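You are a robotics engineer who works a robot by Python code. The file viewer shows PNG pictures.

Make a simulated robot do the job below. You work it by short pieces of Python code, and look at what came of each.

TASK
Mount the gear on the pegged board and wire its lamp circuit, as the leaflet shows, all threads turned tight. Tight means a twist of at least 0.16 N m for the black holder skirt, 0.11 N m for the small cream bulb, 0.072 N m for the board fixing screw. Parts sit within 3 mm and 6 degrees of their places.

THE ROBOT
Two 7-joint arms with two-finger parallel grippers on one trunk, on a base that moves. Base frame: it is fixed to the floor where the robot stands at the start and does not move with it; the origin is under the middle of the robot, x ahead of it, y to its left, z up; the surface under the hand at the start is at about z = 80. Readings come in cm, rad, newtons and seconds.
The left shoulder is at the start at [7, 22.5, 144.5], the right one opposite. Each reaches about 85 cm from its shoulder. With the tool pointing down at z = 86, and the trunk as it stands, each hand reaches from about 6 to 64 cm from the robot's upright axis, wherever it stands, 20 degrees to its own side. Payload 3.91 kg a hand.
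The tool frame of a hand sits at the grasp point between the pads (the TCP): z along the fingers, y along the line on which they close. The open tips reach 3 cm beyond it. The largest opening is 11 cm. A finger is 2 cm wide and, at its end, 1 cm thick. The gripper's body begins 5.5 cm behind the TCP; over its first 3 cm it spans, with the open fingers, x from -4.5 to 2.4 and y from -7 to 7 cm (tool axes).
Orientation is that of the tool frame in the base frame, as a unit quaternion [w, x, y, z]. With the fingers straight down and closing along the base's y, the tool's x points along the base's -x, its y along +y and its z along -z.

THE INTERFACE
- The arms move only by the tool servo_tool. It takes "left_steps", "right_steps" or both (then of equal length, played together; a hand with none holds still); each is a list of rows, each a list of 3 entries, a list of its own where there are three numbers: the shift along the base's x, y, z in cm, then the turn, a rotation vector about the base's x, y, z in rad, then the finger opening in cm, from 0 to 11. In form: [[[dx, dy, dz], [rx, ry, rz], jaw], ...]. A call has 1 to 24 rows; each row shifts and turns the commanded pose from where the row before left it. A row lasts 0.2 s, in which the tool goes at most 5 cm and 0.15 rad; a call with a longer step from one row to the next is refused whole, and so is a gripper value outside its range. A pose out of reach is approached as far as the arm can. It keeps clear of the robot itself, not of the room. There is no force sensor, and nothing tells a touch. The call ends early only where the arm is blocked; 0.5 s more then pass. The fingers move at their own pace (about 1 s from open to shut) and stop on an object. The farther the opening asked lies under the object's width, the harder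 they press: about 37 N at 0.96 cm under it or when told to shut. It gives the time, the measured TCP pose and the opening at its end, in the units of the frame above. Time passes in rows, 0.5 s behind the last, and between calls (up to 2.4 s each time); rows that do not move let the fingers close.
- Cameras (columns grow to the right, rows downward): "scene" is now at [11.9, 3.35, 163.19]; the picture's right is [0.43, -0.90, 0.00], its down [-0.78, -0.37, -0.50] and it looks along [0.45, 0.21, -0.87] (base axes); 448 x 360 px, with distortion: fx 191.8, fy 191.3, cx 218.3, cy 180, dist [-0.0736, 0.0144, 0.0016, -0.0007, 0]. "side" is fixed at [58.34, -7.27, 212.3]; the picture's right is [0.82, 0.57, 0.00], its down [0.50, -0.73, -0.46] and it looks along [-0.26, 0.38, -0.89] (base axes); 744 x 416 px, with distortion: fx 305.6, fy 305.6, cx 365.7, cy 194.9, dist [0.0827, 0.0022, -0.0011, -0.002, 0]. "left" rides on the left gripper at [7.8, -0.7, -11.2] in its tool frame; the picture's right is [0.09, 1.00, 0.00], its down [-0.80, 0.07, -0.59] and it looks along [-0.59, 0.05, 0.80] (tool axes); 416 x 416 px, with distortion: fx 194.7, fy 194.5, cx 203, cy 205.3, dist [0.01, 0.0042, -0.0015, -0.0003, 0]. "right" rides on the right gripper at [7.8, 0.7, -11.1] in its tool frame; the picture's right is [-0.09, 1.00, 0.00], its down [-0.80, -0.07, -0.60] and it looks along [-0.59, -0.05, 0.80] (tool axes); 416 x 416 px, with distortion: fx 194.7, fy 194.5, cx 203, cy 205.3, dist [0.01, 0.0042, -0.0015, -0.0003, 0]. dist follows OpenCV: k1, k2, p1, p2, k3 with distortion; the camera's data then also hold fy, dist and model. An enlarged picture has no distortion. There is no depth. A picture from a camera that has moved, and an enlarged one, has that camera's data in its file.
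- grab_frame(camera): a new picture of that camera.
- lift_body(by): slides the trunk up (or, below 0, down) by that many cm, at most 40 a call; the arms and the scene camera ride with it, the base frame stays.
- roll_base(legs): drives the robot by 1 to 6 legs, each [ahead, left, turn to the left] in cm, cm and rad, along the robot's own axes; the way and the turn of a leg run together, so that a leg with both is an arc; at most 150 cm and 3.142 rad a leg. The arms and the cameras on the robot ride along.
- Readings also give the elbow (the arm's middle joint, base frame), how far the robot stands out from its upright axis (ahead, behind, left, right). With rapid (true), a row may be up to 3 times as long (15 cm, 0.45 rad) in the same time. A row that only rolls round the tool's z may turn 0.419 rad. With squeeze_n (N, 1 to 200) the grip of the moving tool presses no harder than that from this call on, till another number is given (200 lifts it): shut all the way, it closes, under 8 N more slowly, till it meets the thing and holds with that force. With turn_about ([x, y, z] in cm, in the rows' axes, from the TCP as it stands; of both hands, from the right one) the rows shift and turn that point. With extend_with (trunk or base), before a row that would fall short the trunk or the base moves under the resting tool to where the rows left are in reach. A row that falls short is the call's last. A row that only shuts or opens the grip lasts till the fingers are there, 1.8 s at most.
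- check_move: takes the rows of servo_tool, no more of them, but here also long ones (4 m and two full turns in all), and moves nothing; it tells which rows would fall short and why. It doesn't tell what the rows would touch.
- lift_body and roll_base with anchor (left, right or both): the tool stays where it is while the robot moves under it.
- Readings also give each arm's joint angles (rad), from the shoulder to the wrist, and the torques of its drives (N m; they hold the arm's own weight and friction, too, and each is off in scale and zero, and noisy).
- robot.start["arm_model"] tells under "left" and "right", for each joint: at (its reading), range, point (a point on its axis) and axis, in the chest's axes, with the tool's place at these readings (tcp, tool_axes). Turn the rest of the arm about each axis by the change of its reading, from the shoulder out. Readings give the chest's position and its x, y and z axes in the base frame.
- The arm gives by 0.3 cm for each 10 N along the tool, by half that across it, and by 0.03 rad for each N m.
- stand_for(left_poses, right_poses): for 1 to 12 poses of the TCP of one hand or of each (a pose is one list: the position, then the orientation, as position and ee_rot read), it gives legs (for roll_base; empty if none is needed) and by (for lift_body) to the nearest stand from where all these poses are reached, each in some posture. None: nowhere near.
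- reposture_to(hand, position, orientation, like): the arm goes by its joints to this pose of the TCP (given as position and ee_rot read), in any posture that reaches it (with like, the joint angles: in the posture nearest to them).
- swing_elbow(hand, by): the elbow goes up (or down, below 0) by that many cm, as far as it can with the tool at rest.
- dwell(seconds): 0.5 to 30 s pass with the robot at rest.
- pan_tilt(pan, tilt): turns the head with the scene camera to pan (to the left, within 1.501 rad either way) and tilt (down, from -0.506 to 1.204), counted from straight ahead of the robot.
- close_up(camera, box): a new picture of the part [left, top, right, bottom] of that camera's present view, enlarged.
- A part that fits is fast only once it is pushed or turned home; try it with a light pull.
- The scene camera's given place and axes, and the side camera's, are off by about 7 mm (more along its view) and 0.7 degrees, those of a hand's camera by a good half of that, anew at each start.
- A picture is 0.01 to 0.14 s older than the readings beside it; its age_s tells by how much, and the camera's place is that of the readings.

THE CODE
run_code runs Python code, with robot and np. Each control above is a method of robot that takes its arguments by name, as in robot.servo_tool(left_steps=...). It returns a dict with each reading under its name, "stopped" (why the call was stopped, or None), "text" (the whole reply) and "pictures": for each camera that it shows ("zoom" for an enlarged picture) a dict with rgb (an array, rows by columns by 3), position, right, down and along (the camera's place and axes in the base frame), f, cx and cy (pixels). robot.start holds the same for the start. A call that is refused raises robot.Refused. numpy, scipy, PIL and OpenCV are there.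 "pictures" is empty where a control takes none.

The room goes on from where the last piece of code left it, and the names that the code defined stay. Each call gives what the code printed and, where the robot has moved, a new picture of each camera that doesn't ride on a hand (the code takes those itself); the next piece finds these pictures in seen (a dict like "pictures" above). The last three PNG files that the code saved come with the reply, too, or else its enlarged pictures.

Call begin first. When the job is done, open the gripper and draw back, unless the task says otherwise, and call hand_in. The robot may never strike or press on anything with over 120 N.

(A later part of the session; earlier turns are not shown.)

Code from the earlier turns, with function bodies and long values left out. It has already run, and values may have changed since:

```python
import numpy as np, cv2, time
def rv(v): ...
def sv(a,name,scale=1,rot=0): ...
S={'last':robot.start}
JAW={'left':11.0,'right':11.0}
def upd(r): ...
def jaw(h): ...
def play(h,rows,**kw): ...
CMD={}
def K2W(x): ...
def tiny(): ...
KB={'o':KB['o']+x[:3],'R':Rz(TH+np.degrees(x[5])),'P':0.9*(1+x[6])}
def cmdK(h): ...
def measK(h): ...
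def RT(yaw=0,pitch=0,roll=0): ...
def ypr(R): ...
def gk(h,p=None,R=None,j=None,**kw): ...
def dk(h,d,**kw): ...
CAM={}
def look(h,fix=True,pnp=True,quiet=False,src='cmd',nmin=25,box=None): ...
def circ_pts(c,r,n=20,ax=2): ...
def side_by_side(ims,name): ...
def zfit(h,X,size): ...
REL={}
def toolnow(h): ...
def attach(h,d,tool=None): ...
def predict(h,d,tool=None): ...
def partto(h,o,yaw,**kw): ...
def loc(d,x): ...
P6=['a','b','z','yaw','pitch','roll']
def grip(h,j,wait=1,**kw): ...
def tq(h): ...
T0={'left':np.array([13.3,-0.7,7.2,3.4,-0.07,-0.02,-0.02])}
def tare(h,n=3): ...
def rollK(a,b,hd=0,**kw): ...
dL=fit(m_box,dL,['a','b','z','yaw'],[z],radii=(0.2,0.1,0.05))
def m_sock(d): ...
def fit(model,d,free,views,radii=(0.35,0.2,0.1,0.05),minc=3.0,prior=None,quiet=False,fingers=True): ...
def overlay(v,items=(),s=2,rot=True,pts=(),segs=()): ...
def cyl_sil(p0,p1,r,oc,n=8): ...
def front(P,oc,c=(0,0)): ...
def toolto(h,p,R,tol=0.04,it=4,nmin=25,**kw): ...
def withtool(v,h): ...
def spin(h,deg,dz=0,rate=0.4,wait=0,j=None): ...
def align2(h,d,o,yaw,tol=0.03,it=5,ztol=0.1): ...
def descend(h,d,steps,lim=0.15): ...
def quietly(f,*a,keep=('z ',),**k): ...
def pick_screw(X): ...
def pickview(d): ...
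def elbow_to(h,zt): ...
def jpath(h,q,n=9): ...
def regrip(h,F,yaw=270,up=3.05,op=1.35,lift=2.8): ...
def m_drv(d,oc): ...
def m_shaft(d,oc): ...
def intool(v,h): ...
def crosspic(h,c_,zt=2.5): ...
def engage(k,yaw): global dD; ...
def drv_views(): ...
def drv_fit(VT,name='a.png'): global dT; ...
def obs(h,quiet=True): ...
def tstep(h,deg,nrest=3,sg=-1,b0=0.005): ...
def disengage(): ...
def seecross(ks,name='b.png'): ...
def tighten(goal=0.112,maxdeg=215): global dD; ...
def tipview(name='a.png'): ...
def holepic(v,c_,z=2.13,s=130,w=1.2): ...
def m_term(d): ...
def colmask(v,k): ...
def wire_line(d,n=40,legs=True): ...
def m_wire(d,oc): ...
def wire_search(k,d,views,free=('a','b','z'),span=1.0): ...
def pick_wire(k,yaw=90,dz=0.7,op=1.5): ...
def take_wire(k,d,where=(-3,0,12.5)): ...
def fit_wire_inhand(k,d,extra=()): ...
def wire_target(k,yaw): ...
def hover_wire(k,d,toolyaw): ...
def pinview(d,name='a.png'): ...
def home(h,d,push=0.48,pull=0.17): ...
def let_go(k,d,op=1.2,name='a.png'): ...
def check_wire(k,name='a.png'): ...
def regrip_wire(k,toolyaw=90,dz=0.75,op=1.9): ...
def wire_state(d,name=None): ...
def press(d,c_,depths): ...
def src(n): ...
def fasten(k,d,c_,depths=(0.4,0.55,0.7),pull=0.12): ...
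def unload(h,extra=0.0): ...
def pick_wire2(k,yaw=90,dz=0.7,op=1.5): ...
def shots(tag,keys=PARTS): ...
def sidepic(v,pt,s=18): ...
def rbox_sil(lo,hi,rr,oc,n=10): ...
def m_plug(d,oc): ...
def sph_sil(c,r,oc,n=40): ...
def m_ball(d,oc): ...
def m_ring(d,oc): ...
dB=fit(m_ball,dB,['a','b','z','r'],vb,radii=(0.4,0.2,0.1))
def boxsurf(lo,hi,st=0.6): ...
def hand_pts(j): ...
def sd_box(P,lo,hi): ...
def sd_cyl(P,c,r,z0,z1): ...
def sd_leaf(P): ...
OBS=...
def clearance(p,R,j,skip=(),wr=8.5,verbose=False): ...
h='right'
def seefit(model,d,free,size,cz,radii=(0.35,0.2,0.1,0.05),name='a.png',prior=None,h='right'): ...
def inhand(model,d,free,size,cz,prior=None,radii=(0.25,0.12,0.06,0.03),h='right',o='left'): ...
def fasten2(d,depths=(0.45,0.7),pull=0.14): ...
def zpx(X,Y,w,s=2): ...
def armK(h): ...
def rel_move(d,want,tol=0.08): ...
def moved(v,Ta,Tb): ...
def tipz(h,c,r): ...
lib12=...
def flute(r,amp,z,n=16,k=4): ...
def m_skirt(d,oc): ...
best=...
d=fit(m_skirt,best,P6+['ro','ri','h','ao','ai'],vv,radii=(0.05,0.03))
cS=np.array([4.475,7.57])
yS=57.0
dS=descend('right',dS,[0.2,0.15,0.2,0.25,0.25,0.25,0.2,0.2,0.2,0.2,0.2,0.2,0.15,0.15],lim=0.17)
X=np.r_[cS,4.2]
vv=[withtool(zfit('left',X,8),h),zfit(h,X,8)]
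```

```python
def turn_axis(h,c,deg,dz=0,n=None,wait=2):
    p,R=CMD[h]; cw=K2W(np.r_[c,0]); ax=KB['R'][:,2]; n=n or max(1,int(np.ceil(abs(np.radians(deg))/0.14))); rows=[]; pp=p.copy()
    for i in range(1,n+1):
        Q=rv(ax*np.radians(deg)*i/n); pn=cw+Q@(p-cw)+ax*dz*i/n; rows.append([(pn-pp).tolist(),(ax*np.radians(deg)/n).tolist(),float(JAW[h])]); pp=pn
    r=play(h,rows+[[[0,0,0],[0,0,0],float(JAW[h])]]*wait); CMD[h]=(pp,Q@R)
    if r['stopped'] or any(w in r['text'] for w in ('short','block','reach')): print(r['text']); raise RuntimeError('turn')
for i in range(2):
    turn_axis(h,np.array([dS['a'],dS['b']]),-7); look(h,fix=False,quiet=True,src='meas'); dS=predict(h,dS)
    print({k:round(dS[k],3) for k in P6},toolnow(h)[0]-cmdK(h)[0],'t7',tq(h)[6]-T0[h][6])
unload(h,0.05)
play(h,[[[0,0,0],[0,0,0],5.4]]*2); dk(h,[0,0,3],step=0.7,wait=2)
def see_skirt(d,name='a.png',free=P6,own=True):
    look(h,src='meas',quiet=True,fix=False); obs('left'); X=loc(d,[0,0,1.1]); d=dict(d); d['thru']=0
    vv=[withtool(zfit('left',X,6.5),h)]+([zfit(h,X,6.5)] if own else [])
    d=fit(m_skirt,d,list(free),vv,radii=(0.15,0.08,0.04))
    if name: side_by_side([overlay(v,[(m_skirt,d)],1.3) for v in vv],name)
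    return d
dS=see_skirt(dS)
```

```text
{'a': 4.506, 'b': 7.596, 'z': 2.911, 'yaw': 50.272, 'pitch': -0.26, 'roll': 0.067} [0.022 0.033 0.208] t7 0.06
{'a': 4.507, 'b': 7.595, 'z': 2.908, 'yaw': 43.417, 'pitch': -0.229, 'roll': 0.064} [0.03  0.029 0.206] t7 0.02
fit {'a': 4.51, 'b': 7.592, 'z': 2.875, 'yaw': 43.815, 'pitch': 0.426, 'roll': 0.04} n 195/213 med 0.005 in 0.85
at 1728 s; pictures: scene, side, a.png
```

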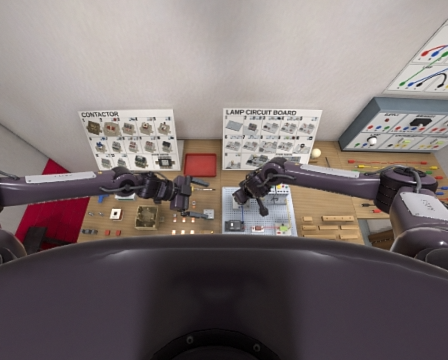

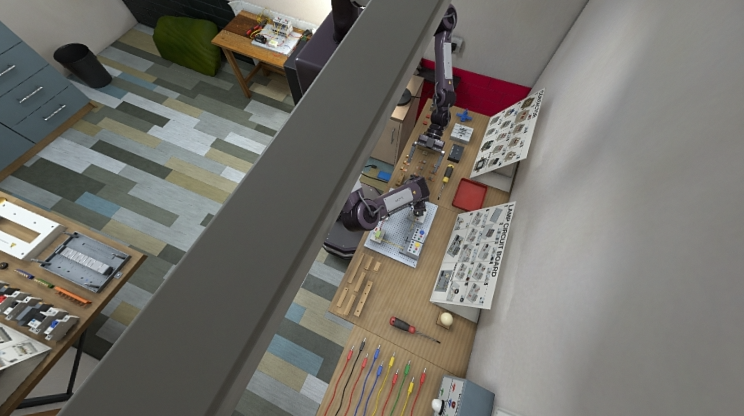

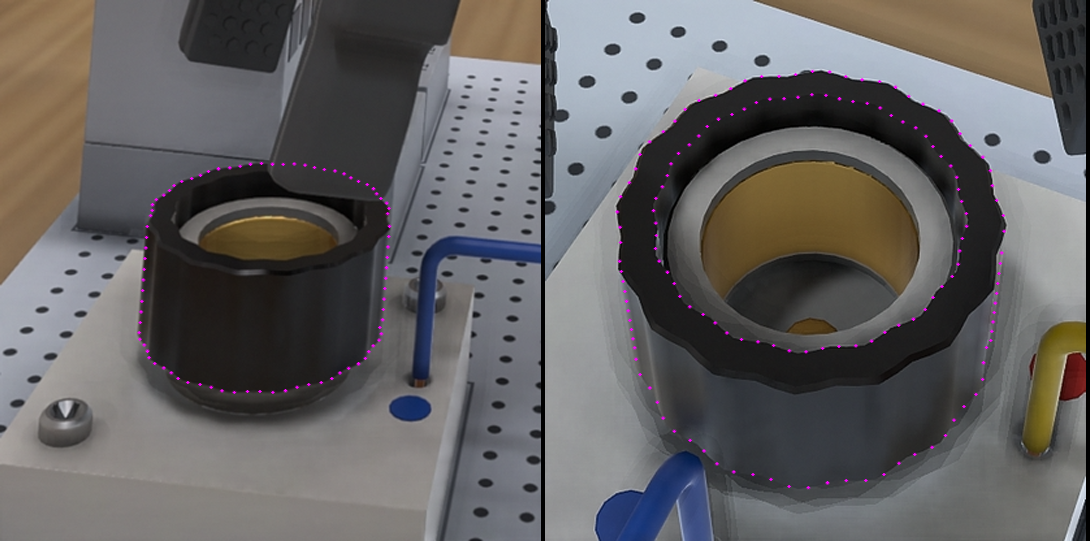

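```python
cS=np.array([4.508,7.594])
gk(h,np.r_[cS,10.5],45,5.3,check=True,wait=2); toolto(h,np.r_[cS,9.0],45,tol=0.06); toolto(h,np.r_[cS,6.7],45,tol=0.05,step=1)
toolto(h,np.r_[cS,6.7],61,tol=0.04)
LOGS=[]
def stroke(c,z,y0=61.5,y1=28.5,sq=10,op=5.3,dz=-0.06,verbose=True):
    look(h,quiet=True,fix=False,src='meas'); pt,Rt=toolnow(h)
    if np.abs(pt[:2]-c).max()>0.06 or abs(pt[2]-z)>0.2 or abs(ypr(Rt)[0]-y0)>1 or np.abs(ypr(Rt)[1:]).max()>0.7:
        look(h,quiet=True,src='meas'); quietly(toolto,h,np.r_[c,z],y0,tol=0.05,step=1) if False else toolto(h,np.r_[c,z],y0,tol=0.05,step=1)
    t0=tq(h)[6]
    play(h,[[[0,0,0],[0,0,0],0.0]],squeeze_n=sq); JAW[h]=0.0
    spin(h,y1-y0,dz=dz,rate=0.21,wait=1); t1=tq(h)[6]; upd(robot.dwell(seconds=0.5)); t2=tq(h)[6]; j=jaw(h)
    play(h,[[[0,0,0],[0,0,0],op]]); JAW[h]=op
    spin(h,y0-y1,dz=-dz,rate=0.3,wait=1)
    LOGS.append((t0,t1,t2,j)); 
    if verbose: print('t',t0,t1,t2,'jaw',j)
    return (t1+t2)/2
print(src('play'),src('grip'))
for i in range(3):
    t=stroke(cS,6.7); dS['yaw']-=33; dS=see_skirt(dS,free=('z','yaw'))
    if t>0.12: break
```

```text
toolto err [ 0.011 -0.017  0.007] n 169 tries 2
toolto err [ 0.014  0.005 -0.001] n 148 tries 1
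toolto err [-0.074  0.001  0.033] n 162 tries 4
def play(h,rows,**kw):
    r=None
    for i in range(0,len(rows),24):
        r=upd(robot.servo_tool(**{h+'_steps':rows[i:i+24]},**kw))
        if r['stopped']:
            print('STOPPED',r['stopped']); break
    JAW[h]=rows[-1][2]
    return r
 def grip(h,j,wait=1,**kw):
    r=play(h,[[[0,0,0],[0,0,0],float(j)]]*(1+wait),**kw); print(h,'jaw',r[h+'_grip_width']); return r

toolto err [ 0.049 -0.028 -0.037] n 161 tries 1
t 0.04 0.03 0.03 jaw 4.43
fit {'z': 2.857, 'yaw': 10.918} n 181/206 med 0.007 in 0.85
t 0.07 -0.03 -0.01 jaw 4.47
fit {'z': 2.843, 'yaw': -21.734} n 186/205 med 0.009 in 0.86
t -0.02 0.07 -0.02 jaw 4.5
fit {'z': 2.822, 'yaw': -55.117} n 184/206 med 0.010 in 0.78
at 1751 s; pictures: scene, side, a.png
```

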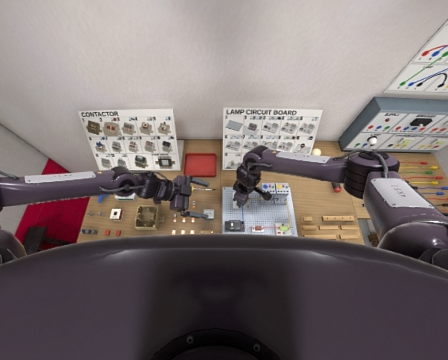

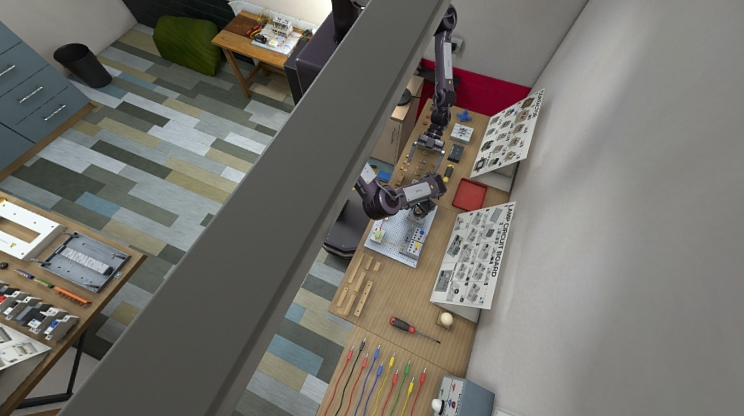

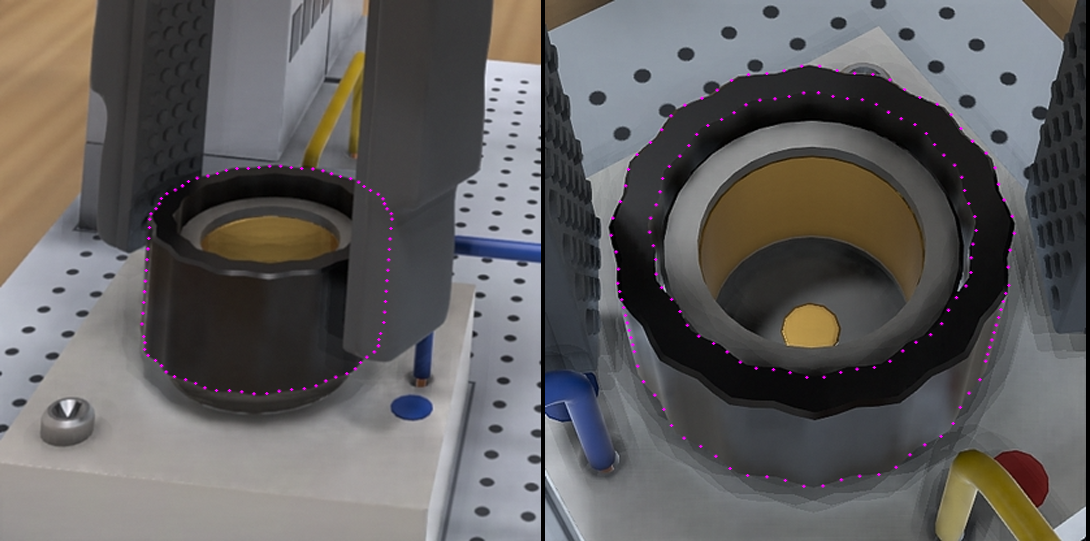

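```python
import io,contextlib,time
def see_skirt_q(d):
    with contextlib.redirect_stdout(io.StringIO()): return see_skirt(d,free=('z','yaw'),name=None)
def run_strokes(n):
    global dS
    for i in range(n):
        with contextlib.redirect_stdout(io.StringIO()) as f: t=stroke(cS,6.7)
        y=dS['yaw']; dS['yaw']-=33; dS['z']-=0.018; dS=see_skirt_q(dS)
        print('t',LOGS[-1],'turned %.1f z %.3f in %.2f'%(y-dS['yaw'],dS['z'],dS['in']),'realigned' if 'toolto' in f.getvalue() else '')
        if t>0.085 or abs(y-dS['yaw']-33)>3: break
t_=time.time(); run_strokes(12); print(time.time()-t_, S['last']['right_elbow'])
dS=see_skirt(dS,free=('z','yaw'))
```

```text
t (np.float64(-0.03), np.float64(0.04), np.float64(-0.07), 4.51) turned 32.5 z 2.808 in 0.76 realigned
t (np.float64(0.02), np.float64(0.01), np.float64(-0.04), 4.51) turned 32.8 z 2.788 in 0.77 
t (np.float64(-0.02), np.float64(0.04), np.float64(-0.04), 4.52) turned 33.0 z 2.768 in 0.77 
t (np.float64(-0.01), np.float64(0.06), np.float64(0.03), 4.51) turned 33.1 z 2.750 in 0.82 
t (np.float64(0.01), np.float64(-0.1), np.float64(-0.07), 4.49) turned 33.4 z 2.731 in 0.84 
t (np.float64(0.01), np.float64(0.05), np.float64(0.01), 4.45) turned 33.4 z 2.704 in 0.84 
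t (np.float64(-0.03), np.float64(0.07), np.float64(-0.05), 4.38) turned 33.1 z 2.688 in 0.86 
t (np.float64(-0.05), np.float64(0.04), np.float64(-0.03), 4.42) turned 32.5 z 2.672 in 0.88 realigned
t (np.float64(0.04), np.float64(0.01), np.float64(-0.07), 4.48) turned 33.0 z 2.661 in 0.86 realigned
t (np.float64(-0.03), np.float64(-0.05), np.float64(-0.13), 4.5) turned 32.5 z 2.642 in 0.88 realigned
t (np.float64(-0.05), np.float64(0.05), np.float64(-0.01), 4.53) turned 33.0 z 2.621 in 0.83 
t (np.float64(-0.02), np.float64(0.06), np.float64(-0.03), 4.51) turned 32.6 z 2.607 in 0.80 
225.1537537574768 [38.15, 28.54, 128.38]
fit {'z': 2.608, 'yaw': -450.041} n 176/207 med 0.008 in 0.79
at 1815 s; pictures: scene, side, a.png
```

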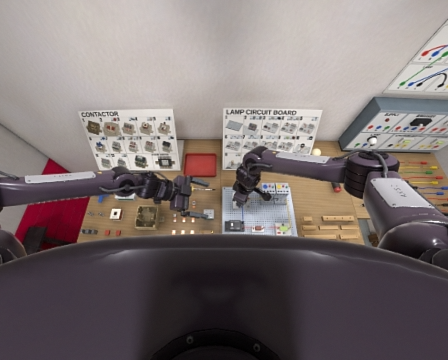

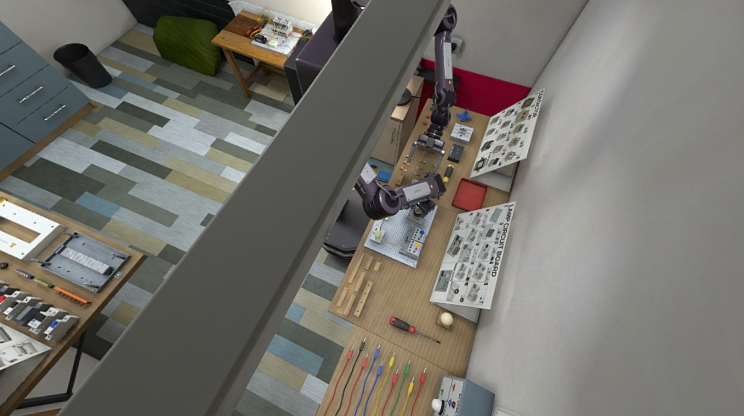

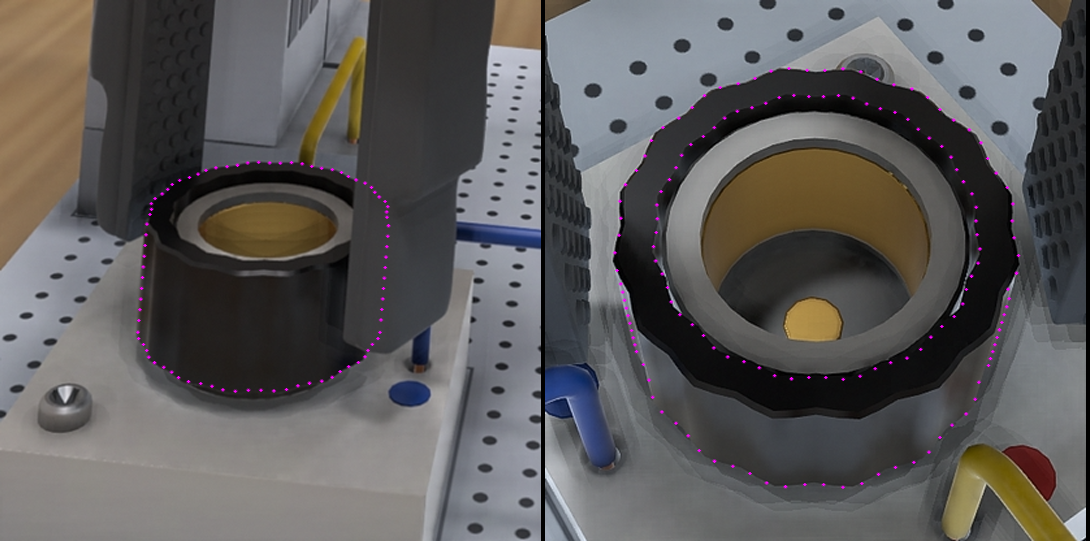

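```python
ZS=6.45
def run_strokes(n,lim=0.07):
    global dS
    for i in range(n):
        with contextlib.redirect_stdout(io.StringIO()) as f: t=stroke(cS,ZS)
        y=dS['yaw']; dS['yaw']-=33; dS['z']-=0.018; dS=see_skirt_q(dS)
        print('t',np.array(LOGS[-1]),'turned %.1f z %.3f in %.2f'%(y-dS['yaw'],dS['z'],dS['in']),'realigned' if 'toolto' in f.getvalue() else '')
        if t>lim or abs(y-dS['yaw']-33)>2: print('STOP'); break
run_strokes(13); print(S['last']['right_elbow'])
dS=see_skirt(dS,free=('z','yaw'))
```

```text
t [ 0.02  0.05 -0.06  4.56] turned 33.2 z 2.586 in 0.80 realigned
t [ 0.03  0.04 -0.08  4.53] turned 33.5 z 2.569 in 0.83 realigned
t [-0.04  0.05  0.02  4.51] turned 33.4 z 2.544 in 0.81 realigned
t [ 0.02 -0.04 -0.06  4.45] turned 33.0 z 2.524 in 0.90 realigned
t [0.04 0.06 0.01 4.39] turned 33.0 z 2.507 in 0.91 
t [-0.03  0.07 -0.04  4.44] turned 32.9 z 2.486 in 0.93 realigned
t [ 0.01  0.09 -0.01  4.44] turned 33.1 z 2.468 in 0.96 
t [ 0.    0.04 -0.08  4.54] turned 33.1 z 2.451 in 0.92 realigned
t [ 0.01 -0.08 -0.12  4.53] turned 33.0 z 2.436 in 0.88 
t [ 0.06  0.02 -0.04  4.53] turned 33.5 z 2.420 in 0.83 
t [ 0.01  0.   -0.07  4.53] turned 32.8 z 2.401 in 0.80 realigned
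t [ 0.03 -0.11 -0.07  4.48] turned 33.2 z 2.383 in 0.79 
t [ 0.03 -0.05 -0.04  4.46] turned 33.1 z 2.360 in 0.81 
[37.98, 28.97, 128.41]
fit {'z': 2.361, 'yaw': -880.702} n 182/207 med 0.008 in 0.81
at 1884 s; pictures: scene, side, a.png
```

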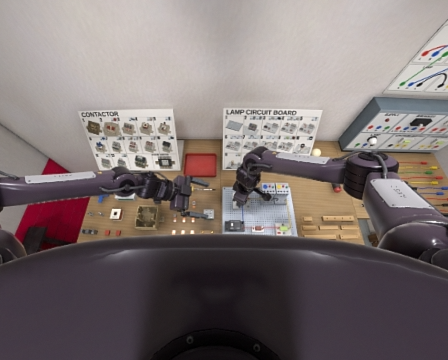

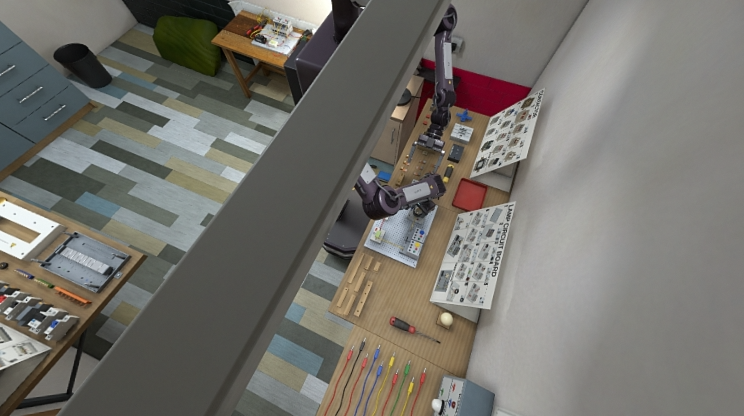

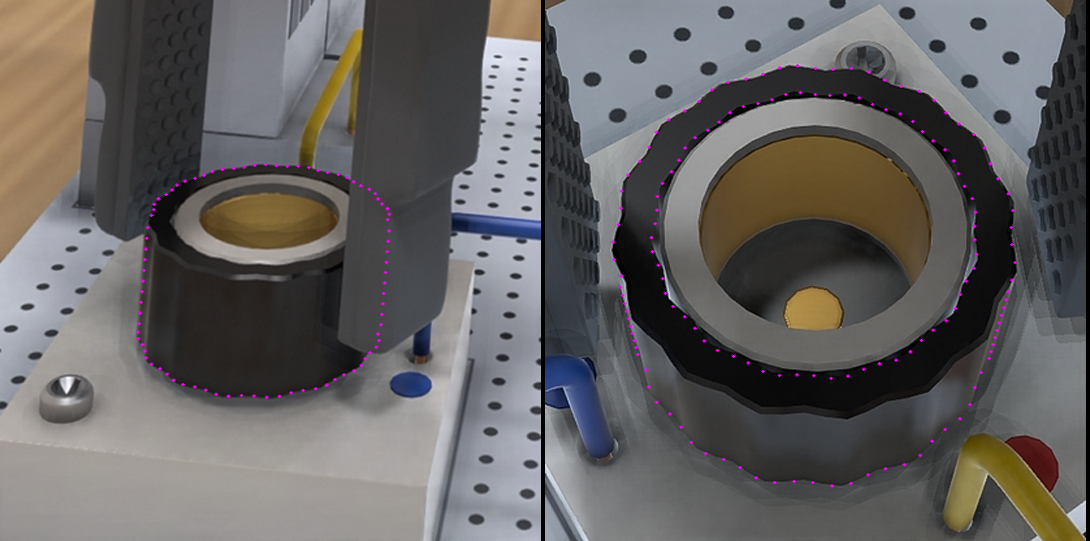

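```python
ZS=6.25
run_strokes(13,lim=0.065); print(S['last']['right_elbow'])
dS=see_skirt(dS,free=('z','yaw'))
```

```text
t [ 0.04  0.01 -0.07  4.42] turned 32.9 z 2.339 in 0.86 realigned
t [ 0.   -0.03 -0.02  4.41] turned 33.2 z 2.321 in 0.87 
t [ 0.01  0.03 -0.05  4.42] turned 32.5 z 2.301 in 0.89 
t [-0.04  0.18  0.01  4.42] turned 27.5 z 2.287 in 0.93 realigned
STOP
[37.75, 29.09, 128.56]
fit {'z': 2.287, 'yaw': -1006.784} n 197/206 med 0.005 in 0.92
at 1903 s; pictures: scene, side, a.png
```

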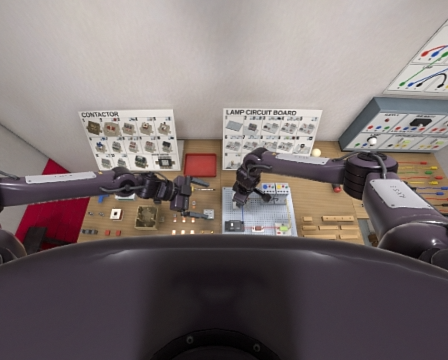

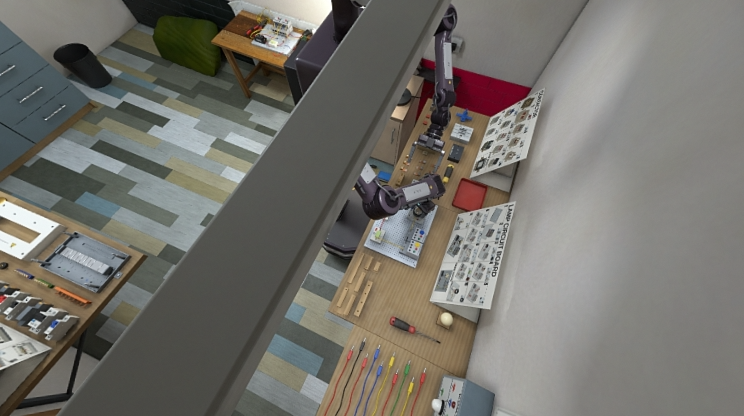

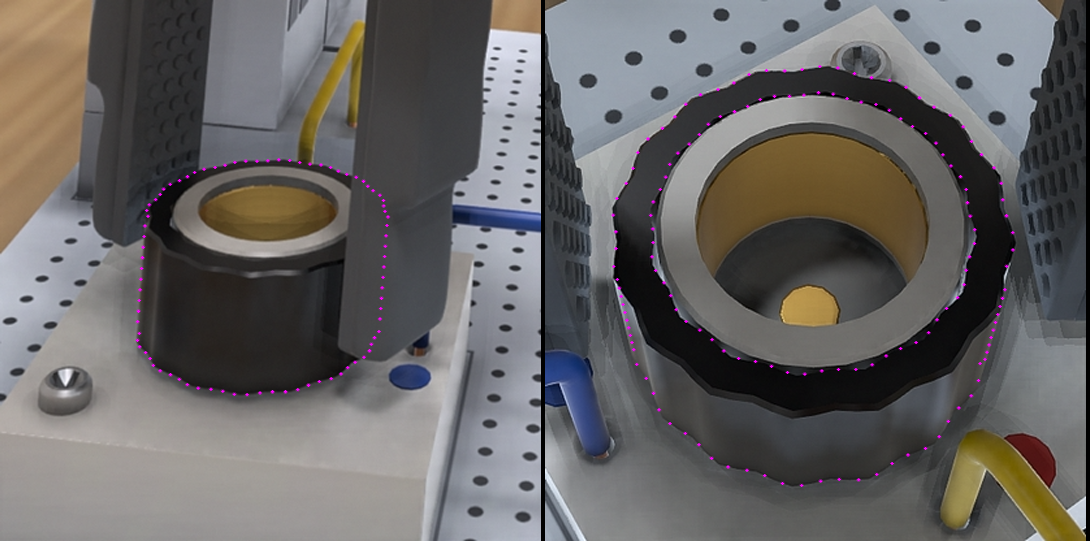

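```python
look(h,quiet=True,src='meas'); toolto(h,np.r_[cS,6.2],60,tol=0.05,step=1)
tare(h,4); print('free',T0[h][6])
play(h,[[[0,0,0],[0,0,0],0.0]]*2,squeeze_n=25); print(jaw(h))
dS=see_skirt_q(dS); print(dS['yaw'])
def tight_step(deg,nrest=3):
    global dS
    spin(h,-deg); t=[tq(h)[6]]
    for k in range(nrest): upd(robot.dwell(seconds=0.5)); t.append(tq(h)[6])
    y=dS['yaw']; dS['yaw']-=deg*0.7; dS=see_skirt_q(dS)
    print('tool yaw %.2f ring turned %.2f (%.1f) z %.3f'%(ypr(toolnow(h)[1])[0],y-dS['yaw'],dS['yaw'],dS['z']),'t',np.round(t,2),'jaw',jaw(h)); return np.array(t)
for i in range(6):
    t=tight_step(3)
    if t[0]>0.27 or t[1:].mean()>0.2: break
tiny()
```

```text
toolto err [ 0.033 -0.031 -0.029] n 164 tries 3
free -0.0175
4.38
-1006.8210627778767
tool yaw 57.33 ring turned 2.61 (-1009.4) z 2.290 t [0.18 0.2  0.23 0.19] jaw 4.38
at 1910 s; pictures: scene, side, t.png
```

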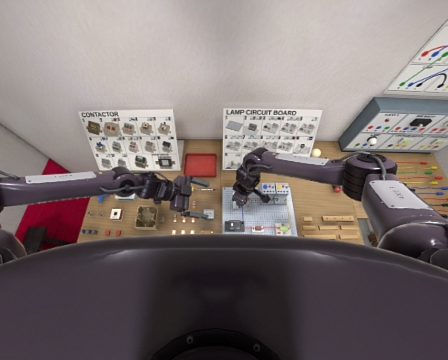

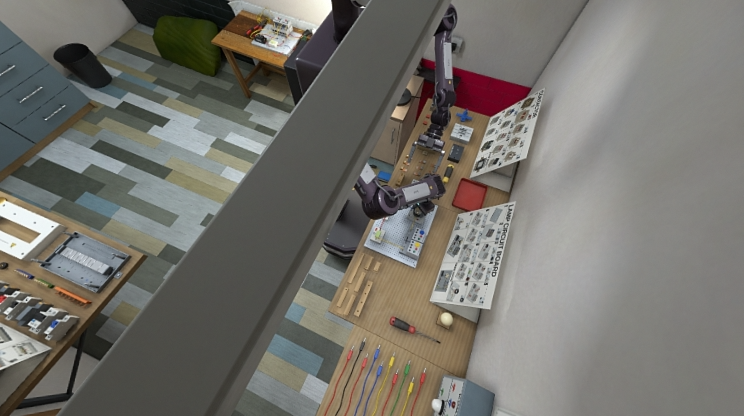

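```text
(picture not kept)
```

```python
for i in range(8):
    t=tight_step(3)
    if t.mean()>0.27: break
tiny()
```

```text
tool yaw 54.09 ring turned 3.20 (-1012.6) z 2.288 t [0.26 0.19 0.2  0.21] jaw 4.38
tool yaw 51.48 ring turned 2.58 (-1015.2) z 2.284 t [0.26 0.24 0.2  0.22] jaw 4.38
tool yaw 48.46 ring turned 2.93 (-1018.1) z 2.282 t [0.26 0.3  0.28 0.25] jaw 4.38
at 1916 s; pictures: scene, side, t.png
```

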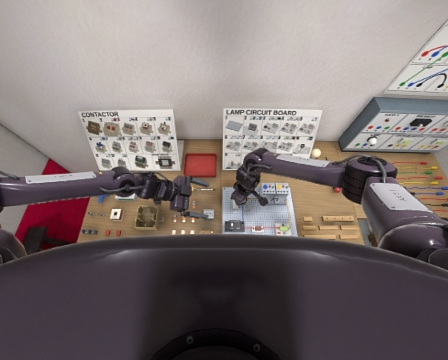

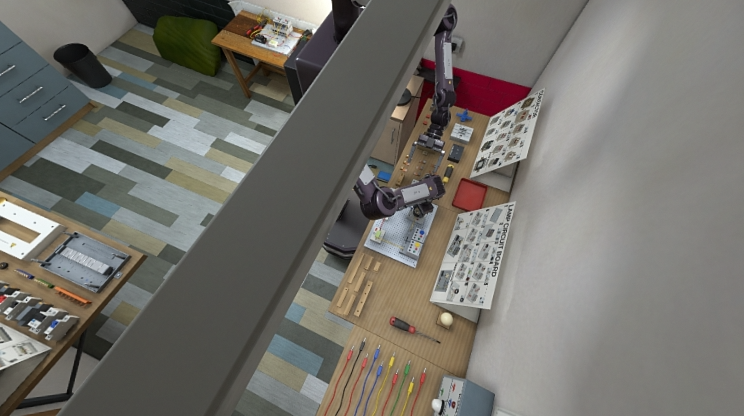

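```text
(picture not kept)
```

```python
play(h,[[[0,0,0],[0,0,0],5.3]]*2); dk(h,[0,0,3.5],step=0.7,wait=2)
dS=see_skirt(dS)
look(h,src='meas',quiet=True); z=zfit(h,np.r_[cS,4.5],6); zo=withtool(zfit('left',np.r_[cS,4.5],6),h)
dK=dict(a=cS[0],b=cS[1],z=0,yaw=0,pitch=0,roll=0,x=0,y=0,hs=4.585,ro=1.731,ri=1.338)
dK=fit(m_sock,dK,['a','b','hs','ro','ri'],[z,zo],radii=(0.1,0.05,0.03))
side_by_side([overlay(v,[(m_sock,dK)],1.3) for v in (zo,z)],'b.png')
```

```text
fit {'a': 4.514, 'b': 7.587, 'z': 2.281, 'yaw': -1018.129, 'pitch': 0.401, 'roll': 0.02} n 217/222 med 0.005 in 0.92
fit {'a': 4.519, 'b': 7.6, 'hs': 4.563, 'ro': 1.736, 'ri': 1.341} n 152/159 med 0.003 in 0.91
at 1919 s; pictures: scene, side, a.png, b.png
```

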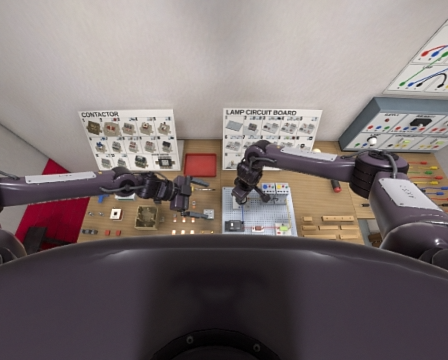

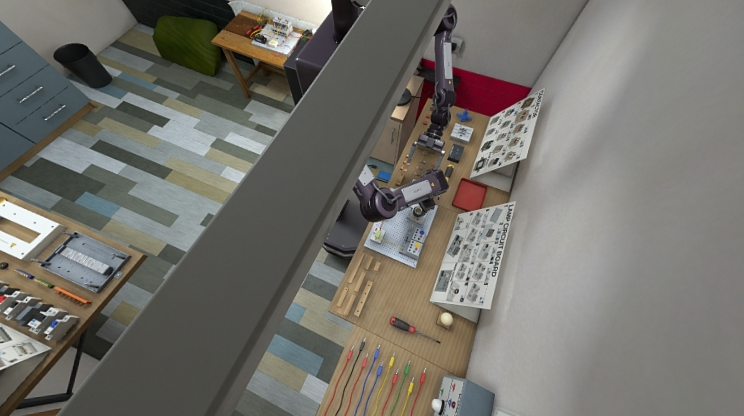

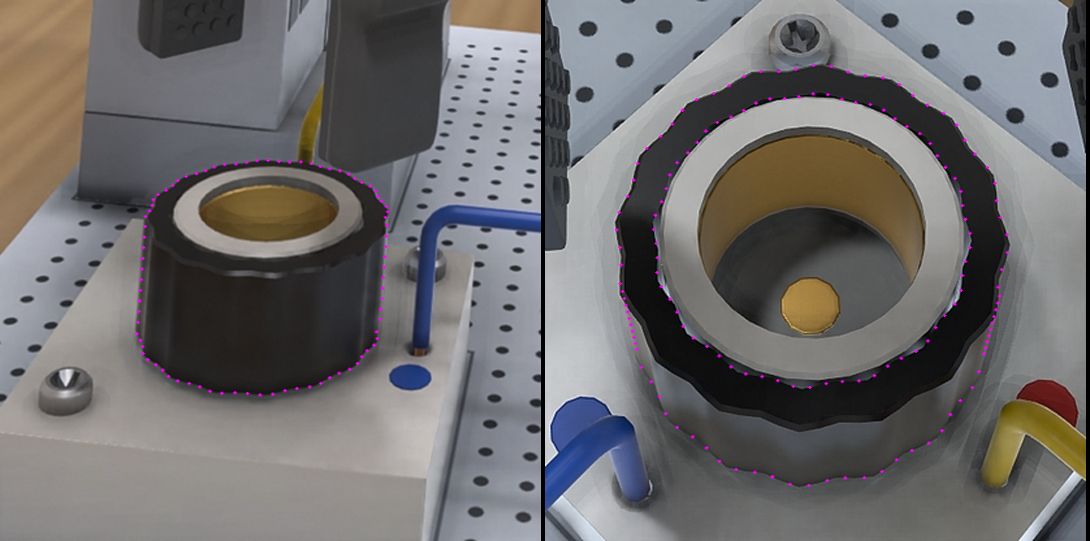

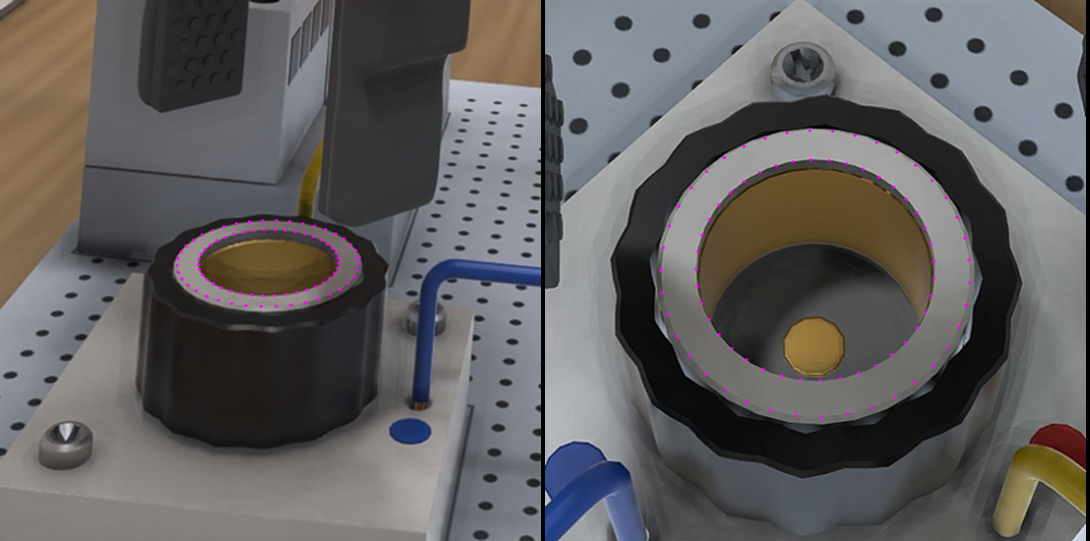

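```python
del OBS['skirt']
cK=np.array([4.514,7.595])
Rb=RT(88,-14); cb=np.array([29.08,-30.54,4.36]); pB=cb+1.3*Rb[:,2]-3*Rb[:,2]; print(pB)
wB=[np.array([17,-34,19.]),pB+[-1,-1,9],pB+[0,-0.5,4.5],pB]
for p0,p1 in zip(wB[:-1],wB[1:]): print([clearance(p0+(p1-p0)*t,Rb,6.0,skip=('table','bulb'))[0] for t in (0.25,0.5,0.75,1)],[clearance(p0+(p1-p0)*t,Rb,6.0,skip=[k for k in OBS if k!='bulb'])[0] for t in (0.5,1)])
dk(h,[0,0,6]); gk(h,[1,-2,20],Rb,6.0,check=True)
look('left',src='meas',quiet=True); gk('left',[-9,42,26],RT(-90,-40),check=True)
rollK(-22,-14)
gk(h,wB[0],Rb,check=True); gk(h,wB[1],Rb,check=True,step=3); gk(h,wB[2],Rb,check=True,step=1.5,wait=3); print(armK(h)[0][3:])
dB.update(a=cb[0],b=cb[1],z=cb[2],pitch=0,roll=0)
dB=seefit(m_ball,dB,['a','b'],8,0)
```

```text
[ 29.066 -30.951   6.01 ]
[('wrist/panel', 8.5), ('fing/leaf', 6.5), ('fing/leaf', 4.8), ('wrist/panel', 3.7)] [('fing/bulb', 7.8), ('fing/bulb', 5.6)]
[('wrist/panel', 3.7), ('wrist/panel', 3.7), ('box/leaf', 3.4), ('box/leaf', 2.8)] [('fing/bulb', 3.7), ('fing/bulb', 2.0)]
[('box/leaf', 2.4), ('box/leaf', 2.1), ('box/leaf', 2.0), ('box/leaf', 1.8)] [('fing/bulb', 0.8), ('fing/bulb', 0.7)]
base K [-22.033 -14.086] 0.23
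[[  7.725 -51.827  50.42 ]
 [ 28.506 -38.188  36.336]
 [ 28.51  -36.224  29.095]
 [ 28.578 -34.877  23.763]]
fit {'a': 28.951, 'b': -30.472} n 54/54 med 0.004 in 0.96
tool [ 28.993 -31.438  10.667] [ 88.144 -14.096  -0.04 ] part-tool [-0.042  0.966 -6.307]
at 1931 s; pictures: scene, side, a.png
```

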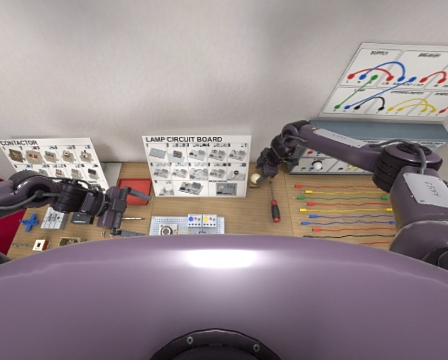

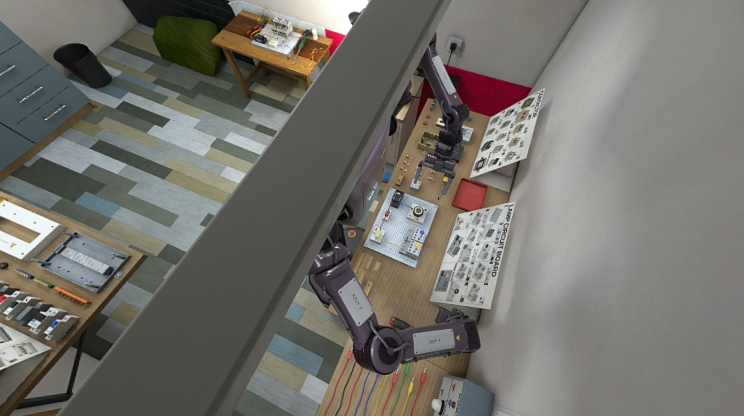

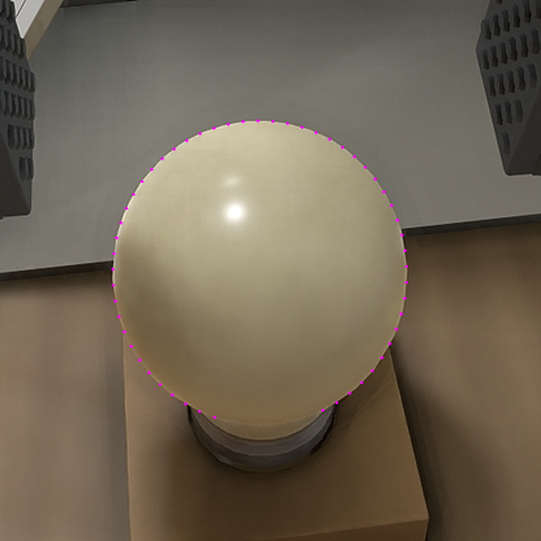

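```python
wantB=cb-pB
rel_move(dB,wantB)
dB=seefit(m_ball,dB,['a','b'],8,0,name='b.png')
if rel_move(dB,wantB,0.1): dB=seefit(m_ball,dB,['a','b'],8,0,name='b.png')
attach(h,dB)
grip(h,0,2,squeeze_n=6); grip(h,0,1,squeeze_n=14)
dk(h,[0,0,3.2],step=0.4,wait=2)
look(h,src='meas',quiet=True,fix=False); dB=seefit(m_ball,predict(h,dB),['a','b'],11,-1.5,name='a.png'); print(jaw(h))
```

```text
move [-0.057  0.554 -4.657]
fit {'a': 29.043, 'b': -30.361} n 48/48 med 0.011 in 0.79
tool [ 28.962 -30.852   6.097] [ 88.144 -14.096  -0.04 ] part-tool [ 0.081  0.49  -1.737]
move [ 0.067  0.079 -0.087]
right jaw 4.39
right jaw 4.35
fit {'a': 29.021, 'b': -30.413} n 39/39 med 0.010 in 0.82
tool [ 29.01  -30.871   9.177] [ 88.276 -13.873   0.208] part-tool [ 0.011  0.458 -1.739]
4.35
at 1939 s; pictures: scene, side, b.png, a.png
```

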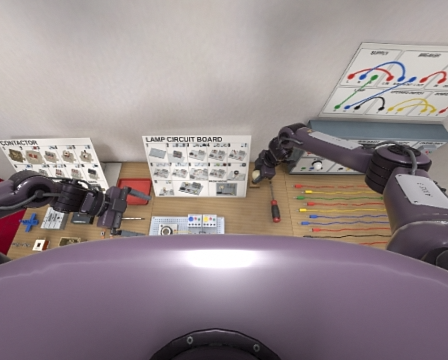

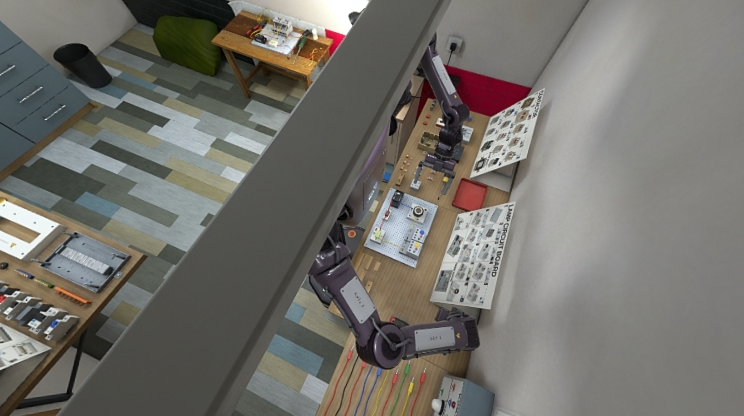

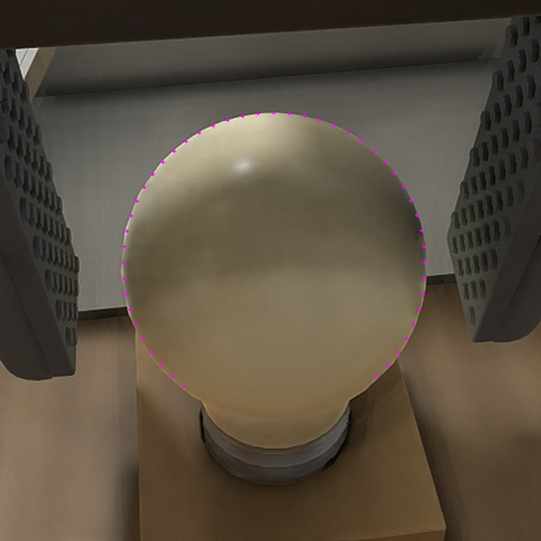

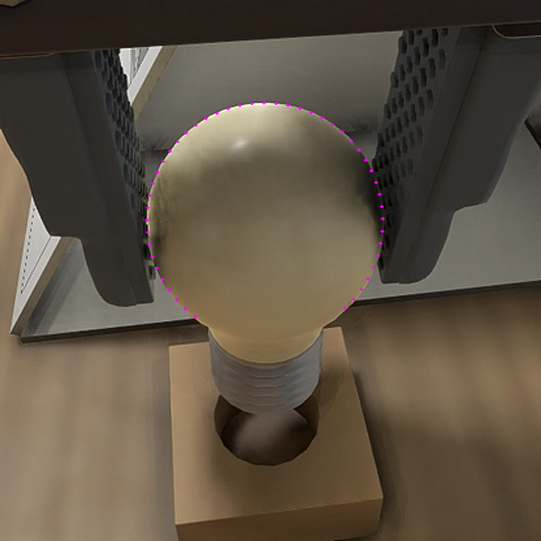

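```python
attach(h,dB)
gk(h,wB[1],Rb,check=True,step=1.5); gk(h,[17,-34,21],Rb,check=True,step=2.5,wait=1)
rollK(-37,17)
print(measK('right')[0],measK('left')[0],S['last']['right_elbow'],jaw(h))
gk('left',[-1,26,18],RT(-90,-54),check=True,wait=1)
gk(h,[-2,1,16],RT(88,-14),wait=3,check=True,step=2)
look(h,src='meas',quiet=True); obs('left'); d=predict(h,dB); X=loc(d,[0,0,-1.8]); print({k:round(d[k],2) for k in P6},CAM[h]['n'],CAM['left']['n'])
vv=[withtool(zfit('left',X,10),h),zfit(h,X,8)]; T1=toolnow(h)
side_by_side([overlay(v,[(m_ball,d)],1.6) for v in vv],'a.png')
```

```text
base K [-37.256  16.814] 0.63
[ 2.073 -2.792 21.287] [-9.551 42.    26.347] [32.09, 12.35, 137.28] 4.35
{'a': -2.1, 'b': 1.45, 'z': 14.36, 'yaw': -0.42, 'pitch': 0.09, 'roll': -0.24} 218 298
at 1951 s; pictures: scene, side, a.png
```

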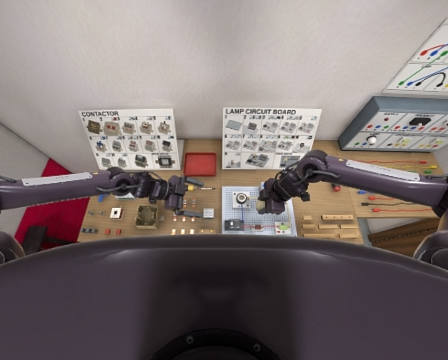

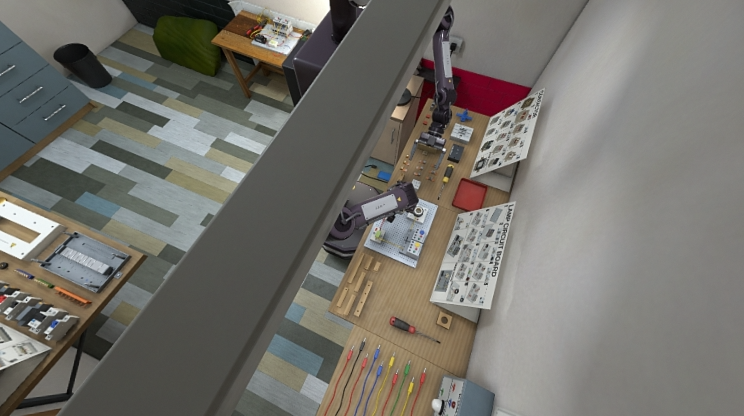

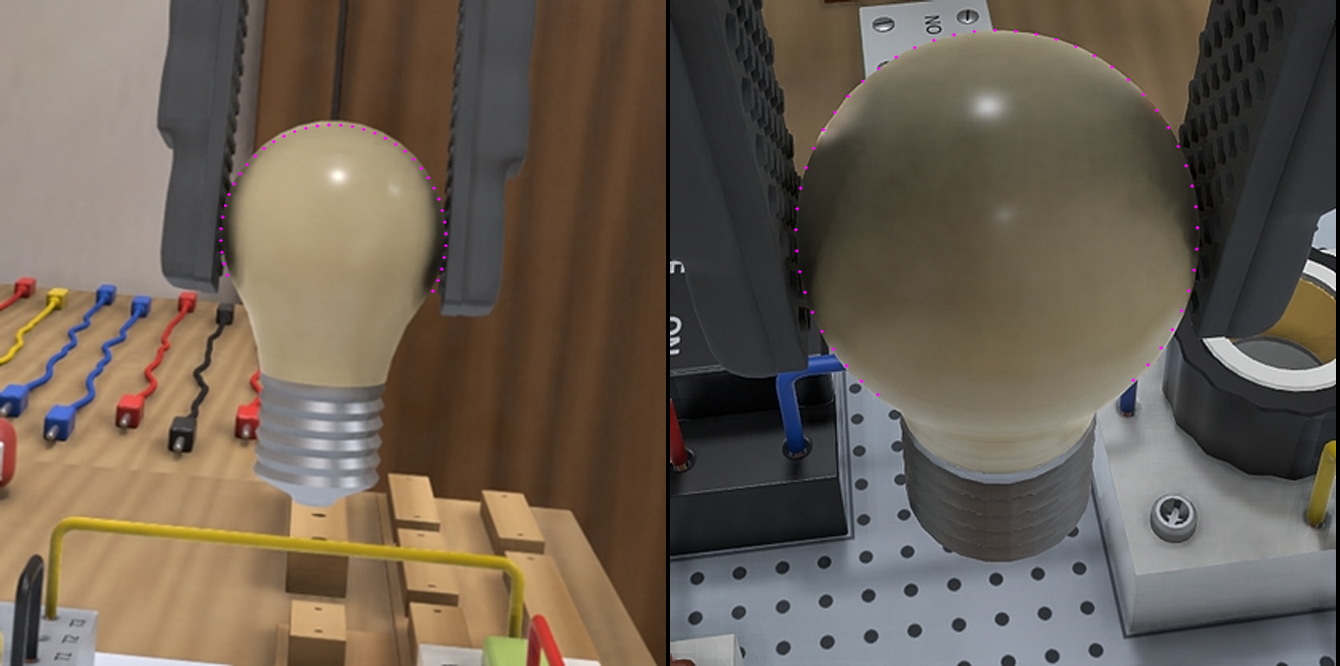

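```python
lib13=r'''
def m_bulb(d,oc):
    P,T=sph_sil(np.zeros(3),d['r'],oc,60); P2,T2=cyl_sil([0,0,-d['z1']],[0,0,-d['z2']],d['rc'],oc,24); P3,T3=circ_pts([0,0,-d['z0']],d['rn'],40)
    def vis(Q):
        D=Q-oc; L=np.linalg.norm(D,axis=1); D=D/L[:,None]; t=-(D@oc); return np.linalg.norm(oc+D*t[:,None],axis=1)>d['r']+0.1
    return np.r_[P,P2,P3],np.r_[T,T2,T3],[],np.r_[P[:,2]>-0.35*d['r'],vis(P2),front(P3,oc)&vis(P3)]
'''
open('/workdir/lib13.py','w').write(lib13); exec(lib13)
v1=list(vv)
gk(h,[-2,1,16],RT(0,-14),wait=3,check=True,step=2)
look(h,src='meas',quiet=True); obs('left'); d=predict(h,dB); X=loc(d,[0,0,-1.8]); T2=toolnow(h)
vv=[moved(v,T1,T2) for v in v1]+[withtool(zfit('left',X,10),h),zfit(h,X,8)]
d=fit(m_ball,d,['a','b','z','r'],vv,radii=(0.2,0.1,0.05))
d.update(z0=3.15,rn=1.27,z1=3.3,z2=5.1,rc=1.26)
d=fit(m_bulb,d,['pitch','roll','rc','z0'],vv,radii=(0.25,0.15,0.1))
d=fit(m_bulb,d,['a','b','z','pitch','roll','rc','z0','rn'],vv,radii=(0.12,0.1)); attach(h,d); dB=d; print(REL[h][0])
side_by_side([overlay(v,[(m_bulb,d)],1.5,pts=[loc(d,[0,0,-5.7])]) for v in (vv[0],vv[2])],'a.png'); sv(overlay(vv[3],[(m_bulb,d)],1.5),'b.png')
```

```text
fit {'a': -1.583, 'b': 1.09, 'z': 14.156, 'r': 2.239} n 135/135 med 0.005 in 0.95
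fit {'pitch': 0.526, 'roll': 0.293, 'rc': 1.245, 'z0': 3.159} n 382/390 med 0.011 in 0.72
fit {'a': -1.583, 'b': 1.09, 'z': 14.156, 'pitch': 0.536, 'roll': 0.26, 'rc': 1.244, 'z0': 3.194, 'rn': 1.154} n 381/388 med 0.010 in 0.80
[ 0.057 -0.004  1.698]
at 1954 s; pictures: scene, side, a.png, b.png
```

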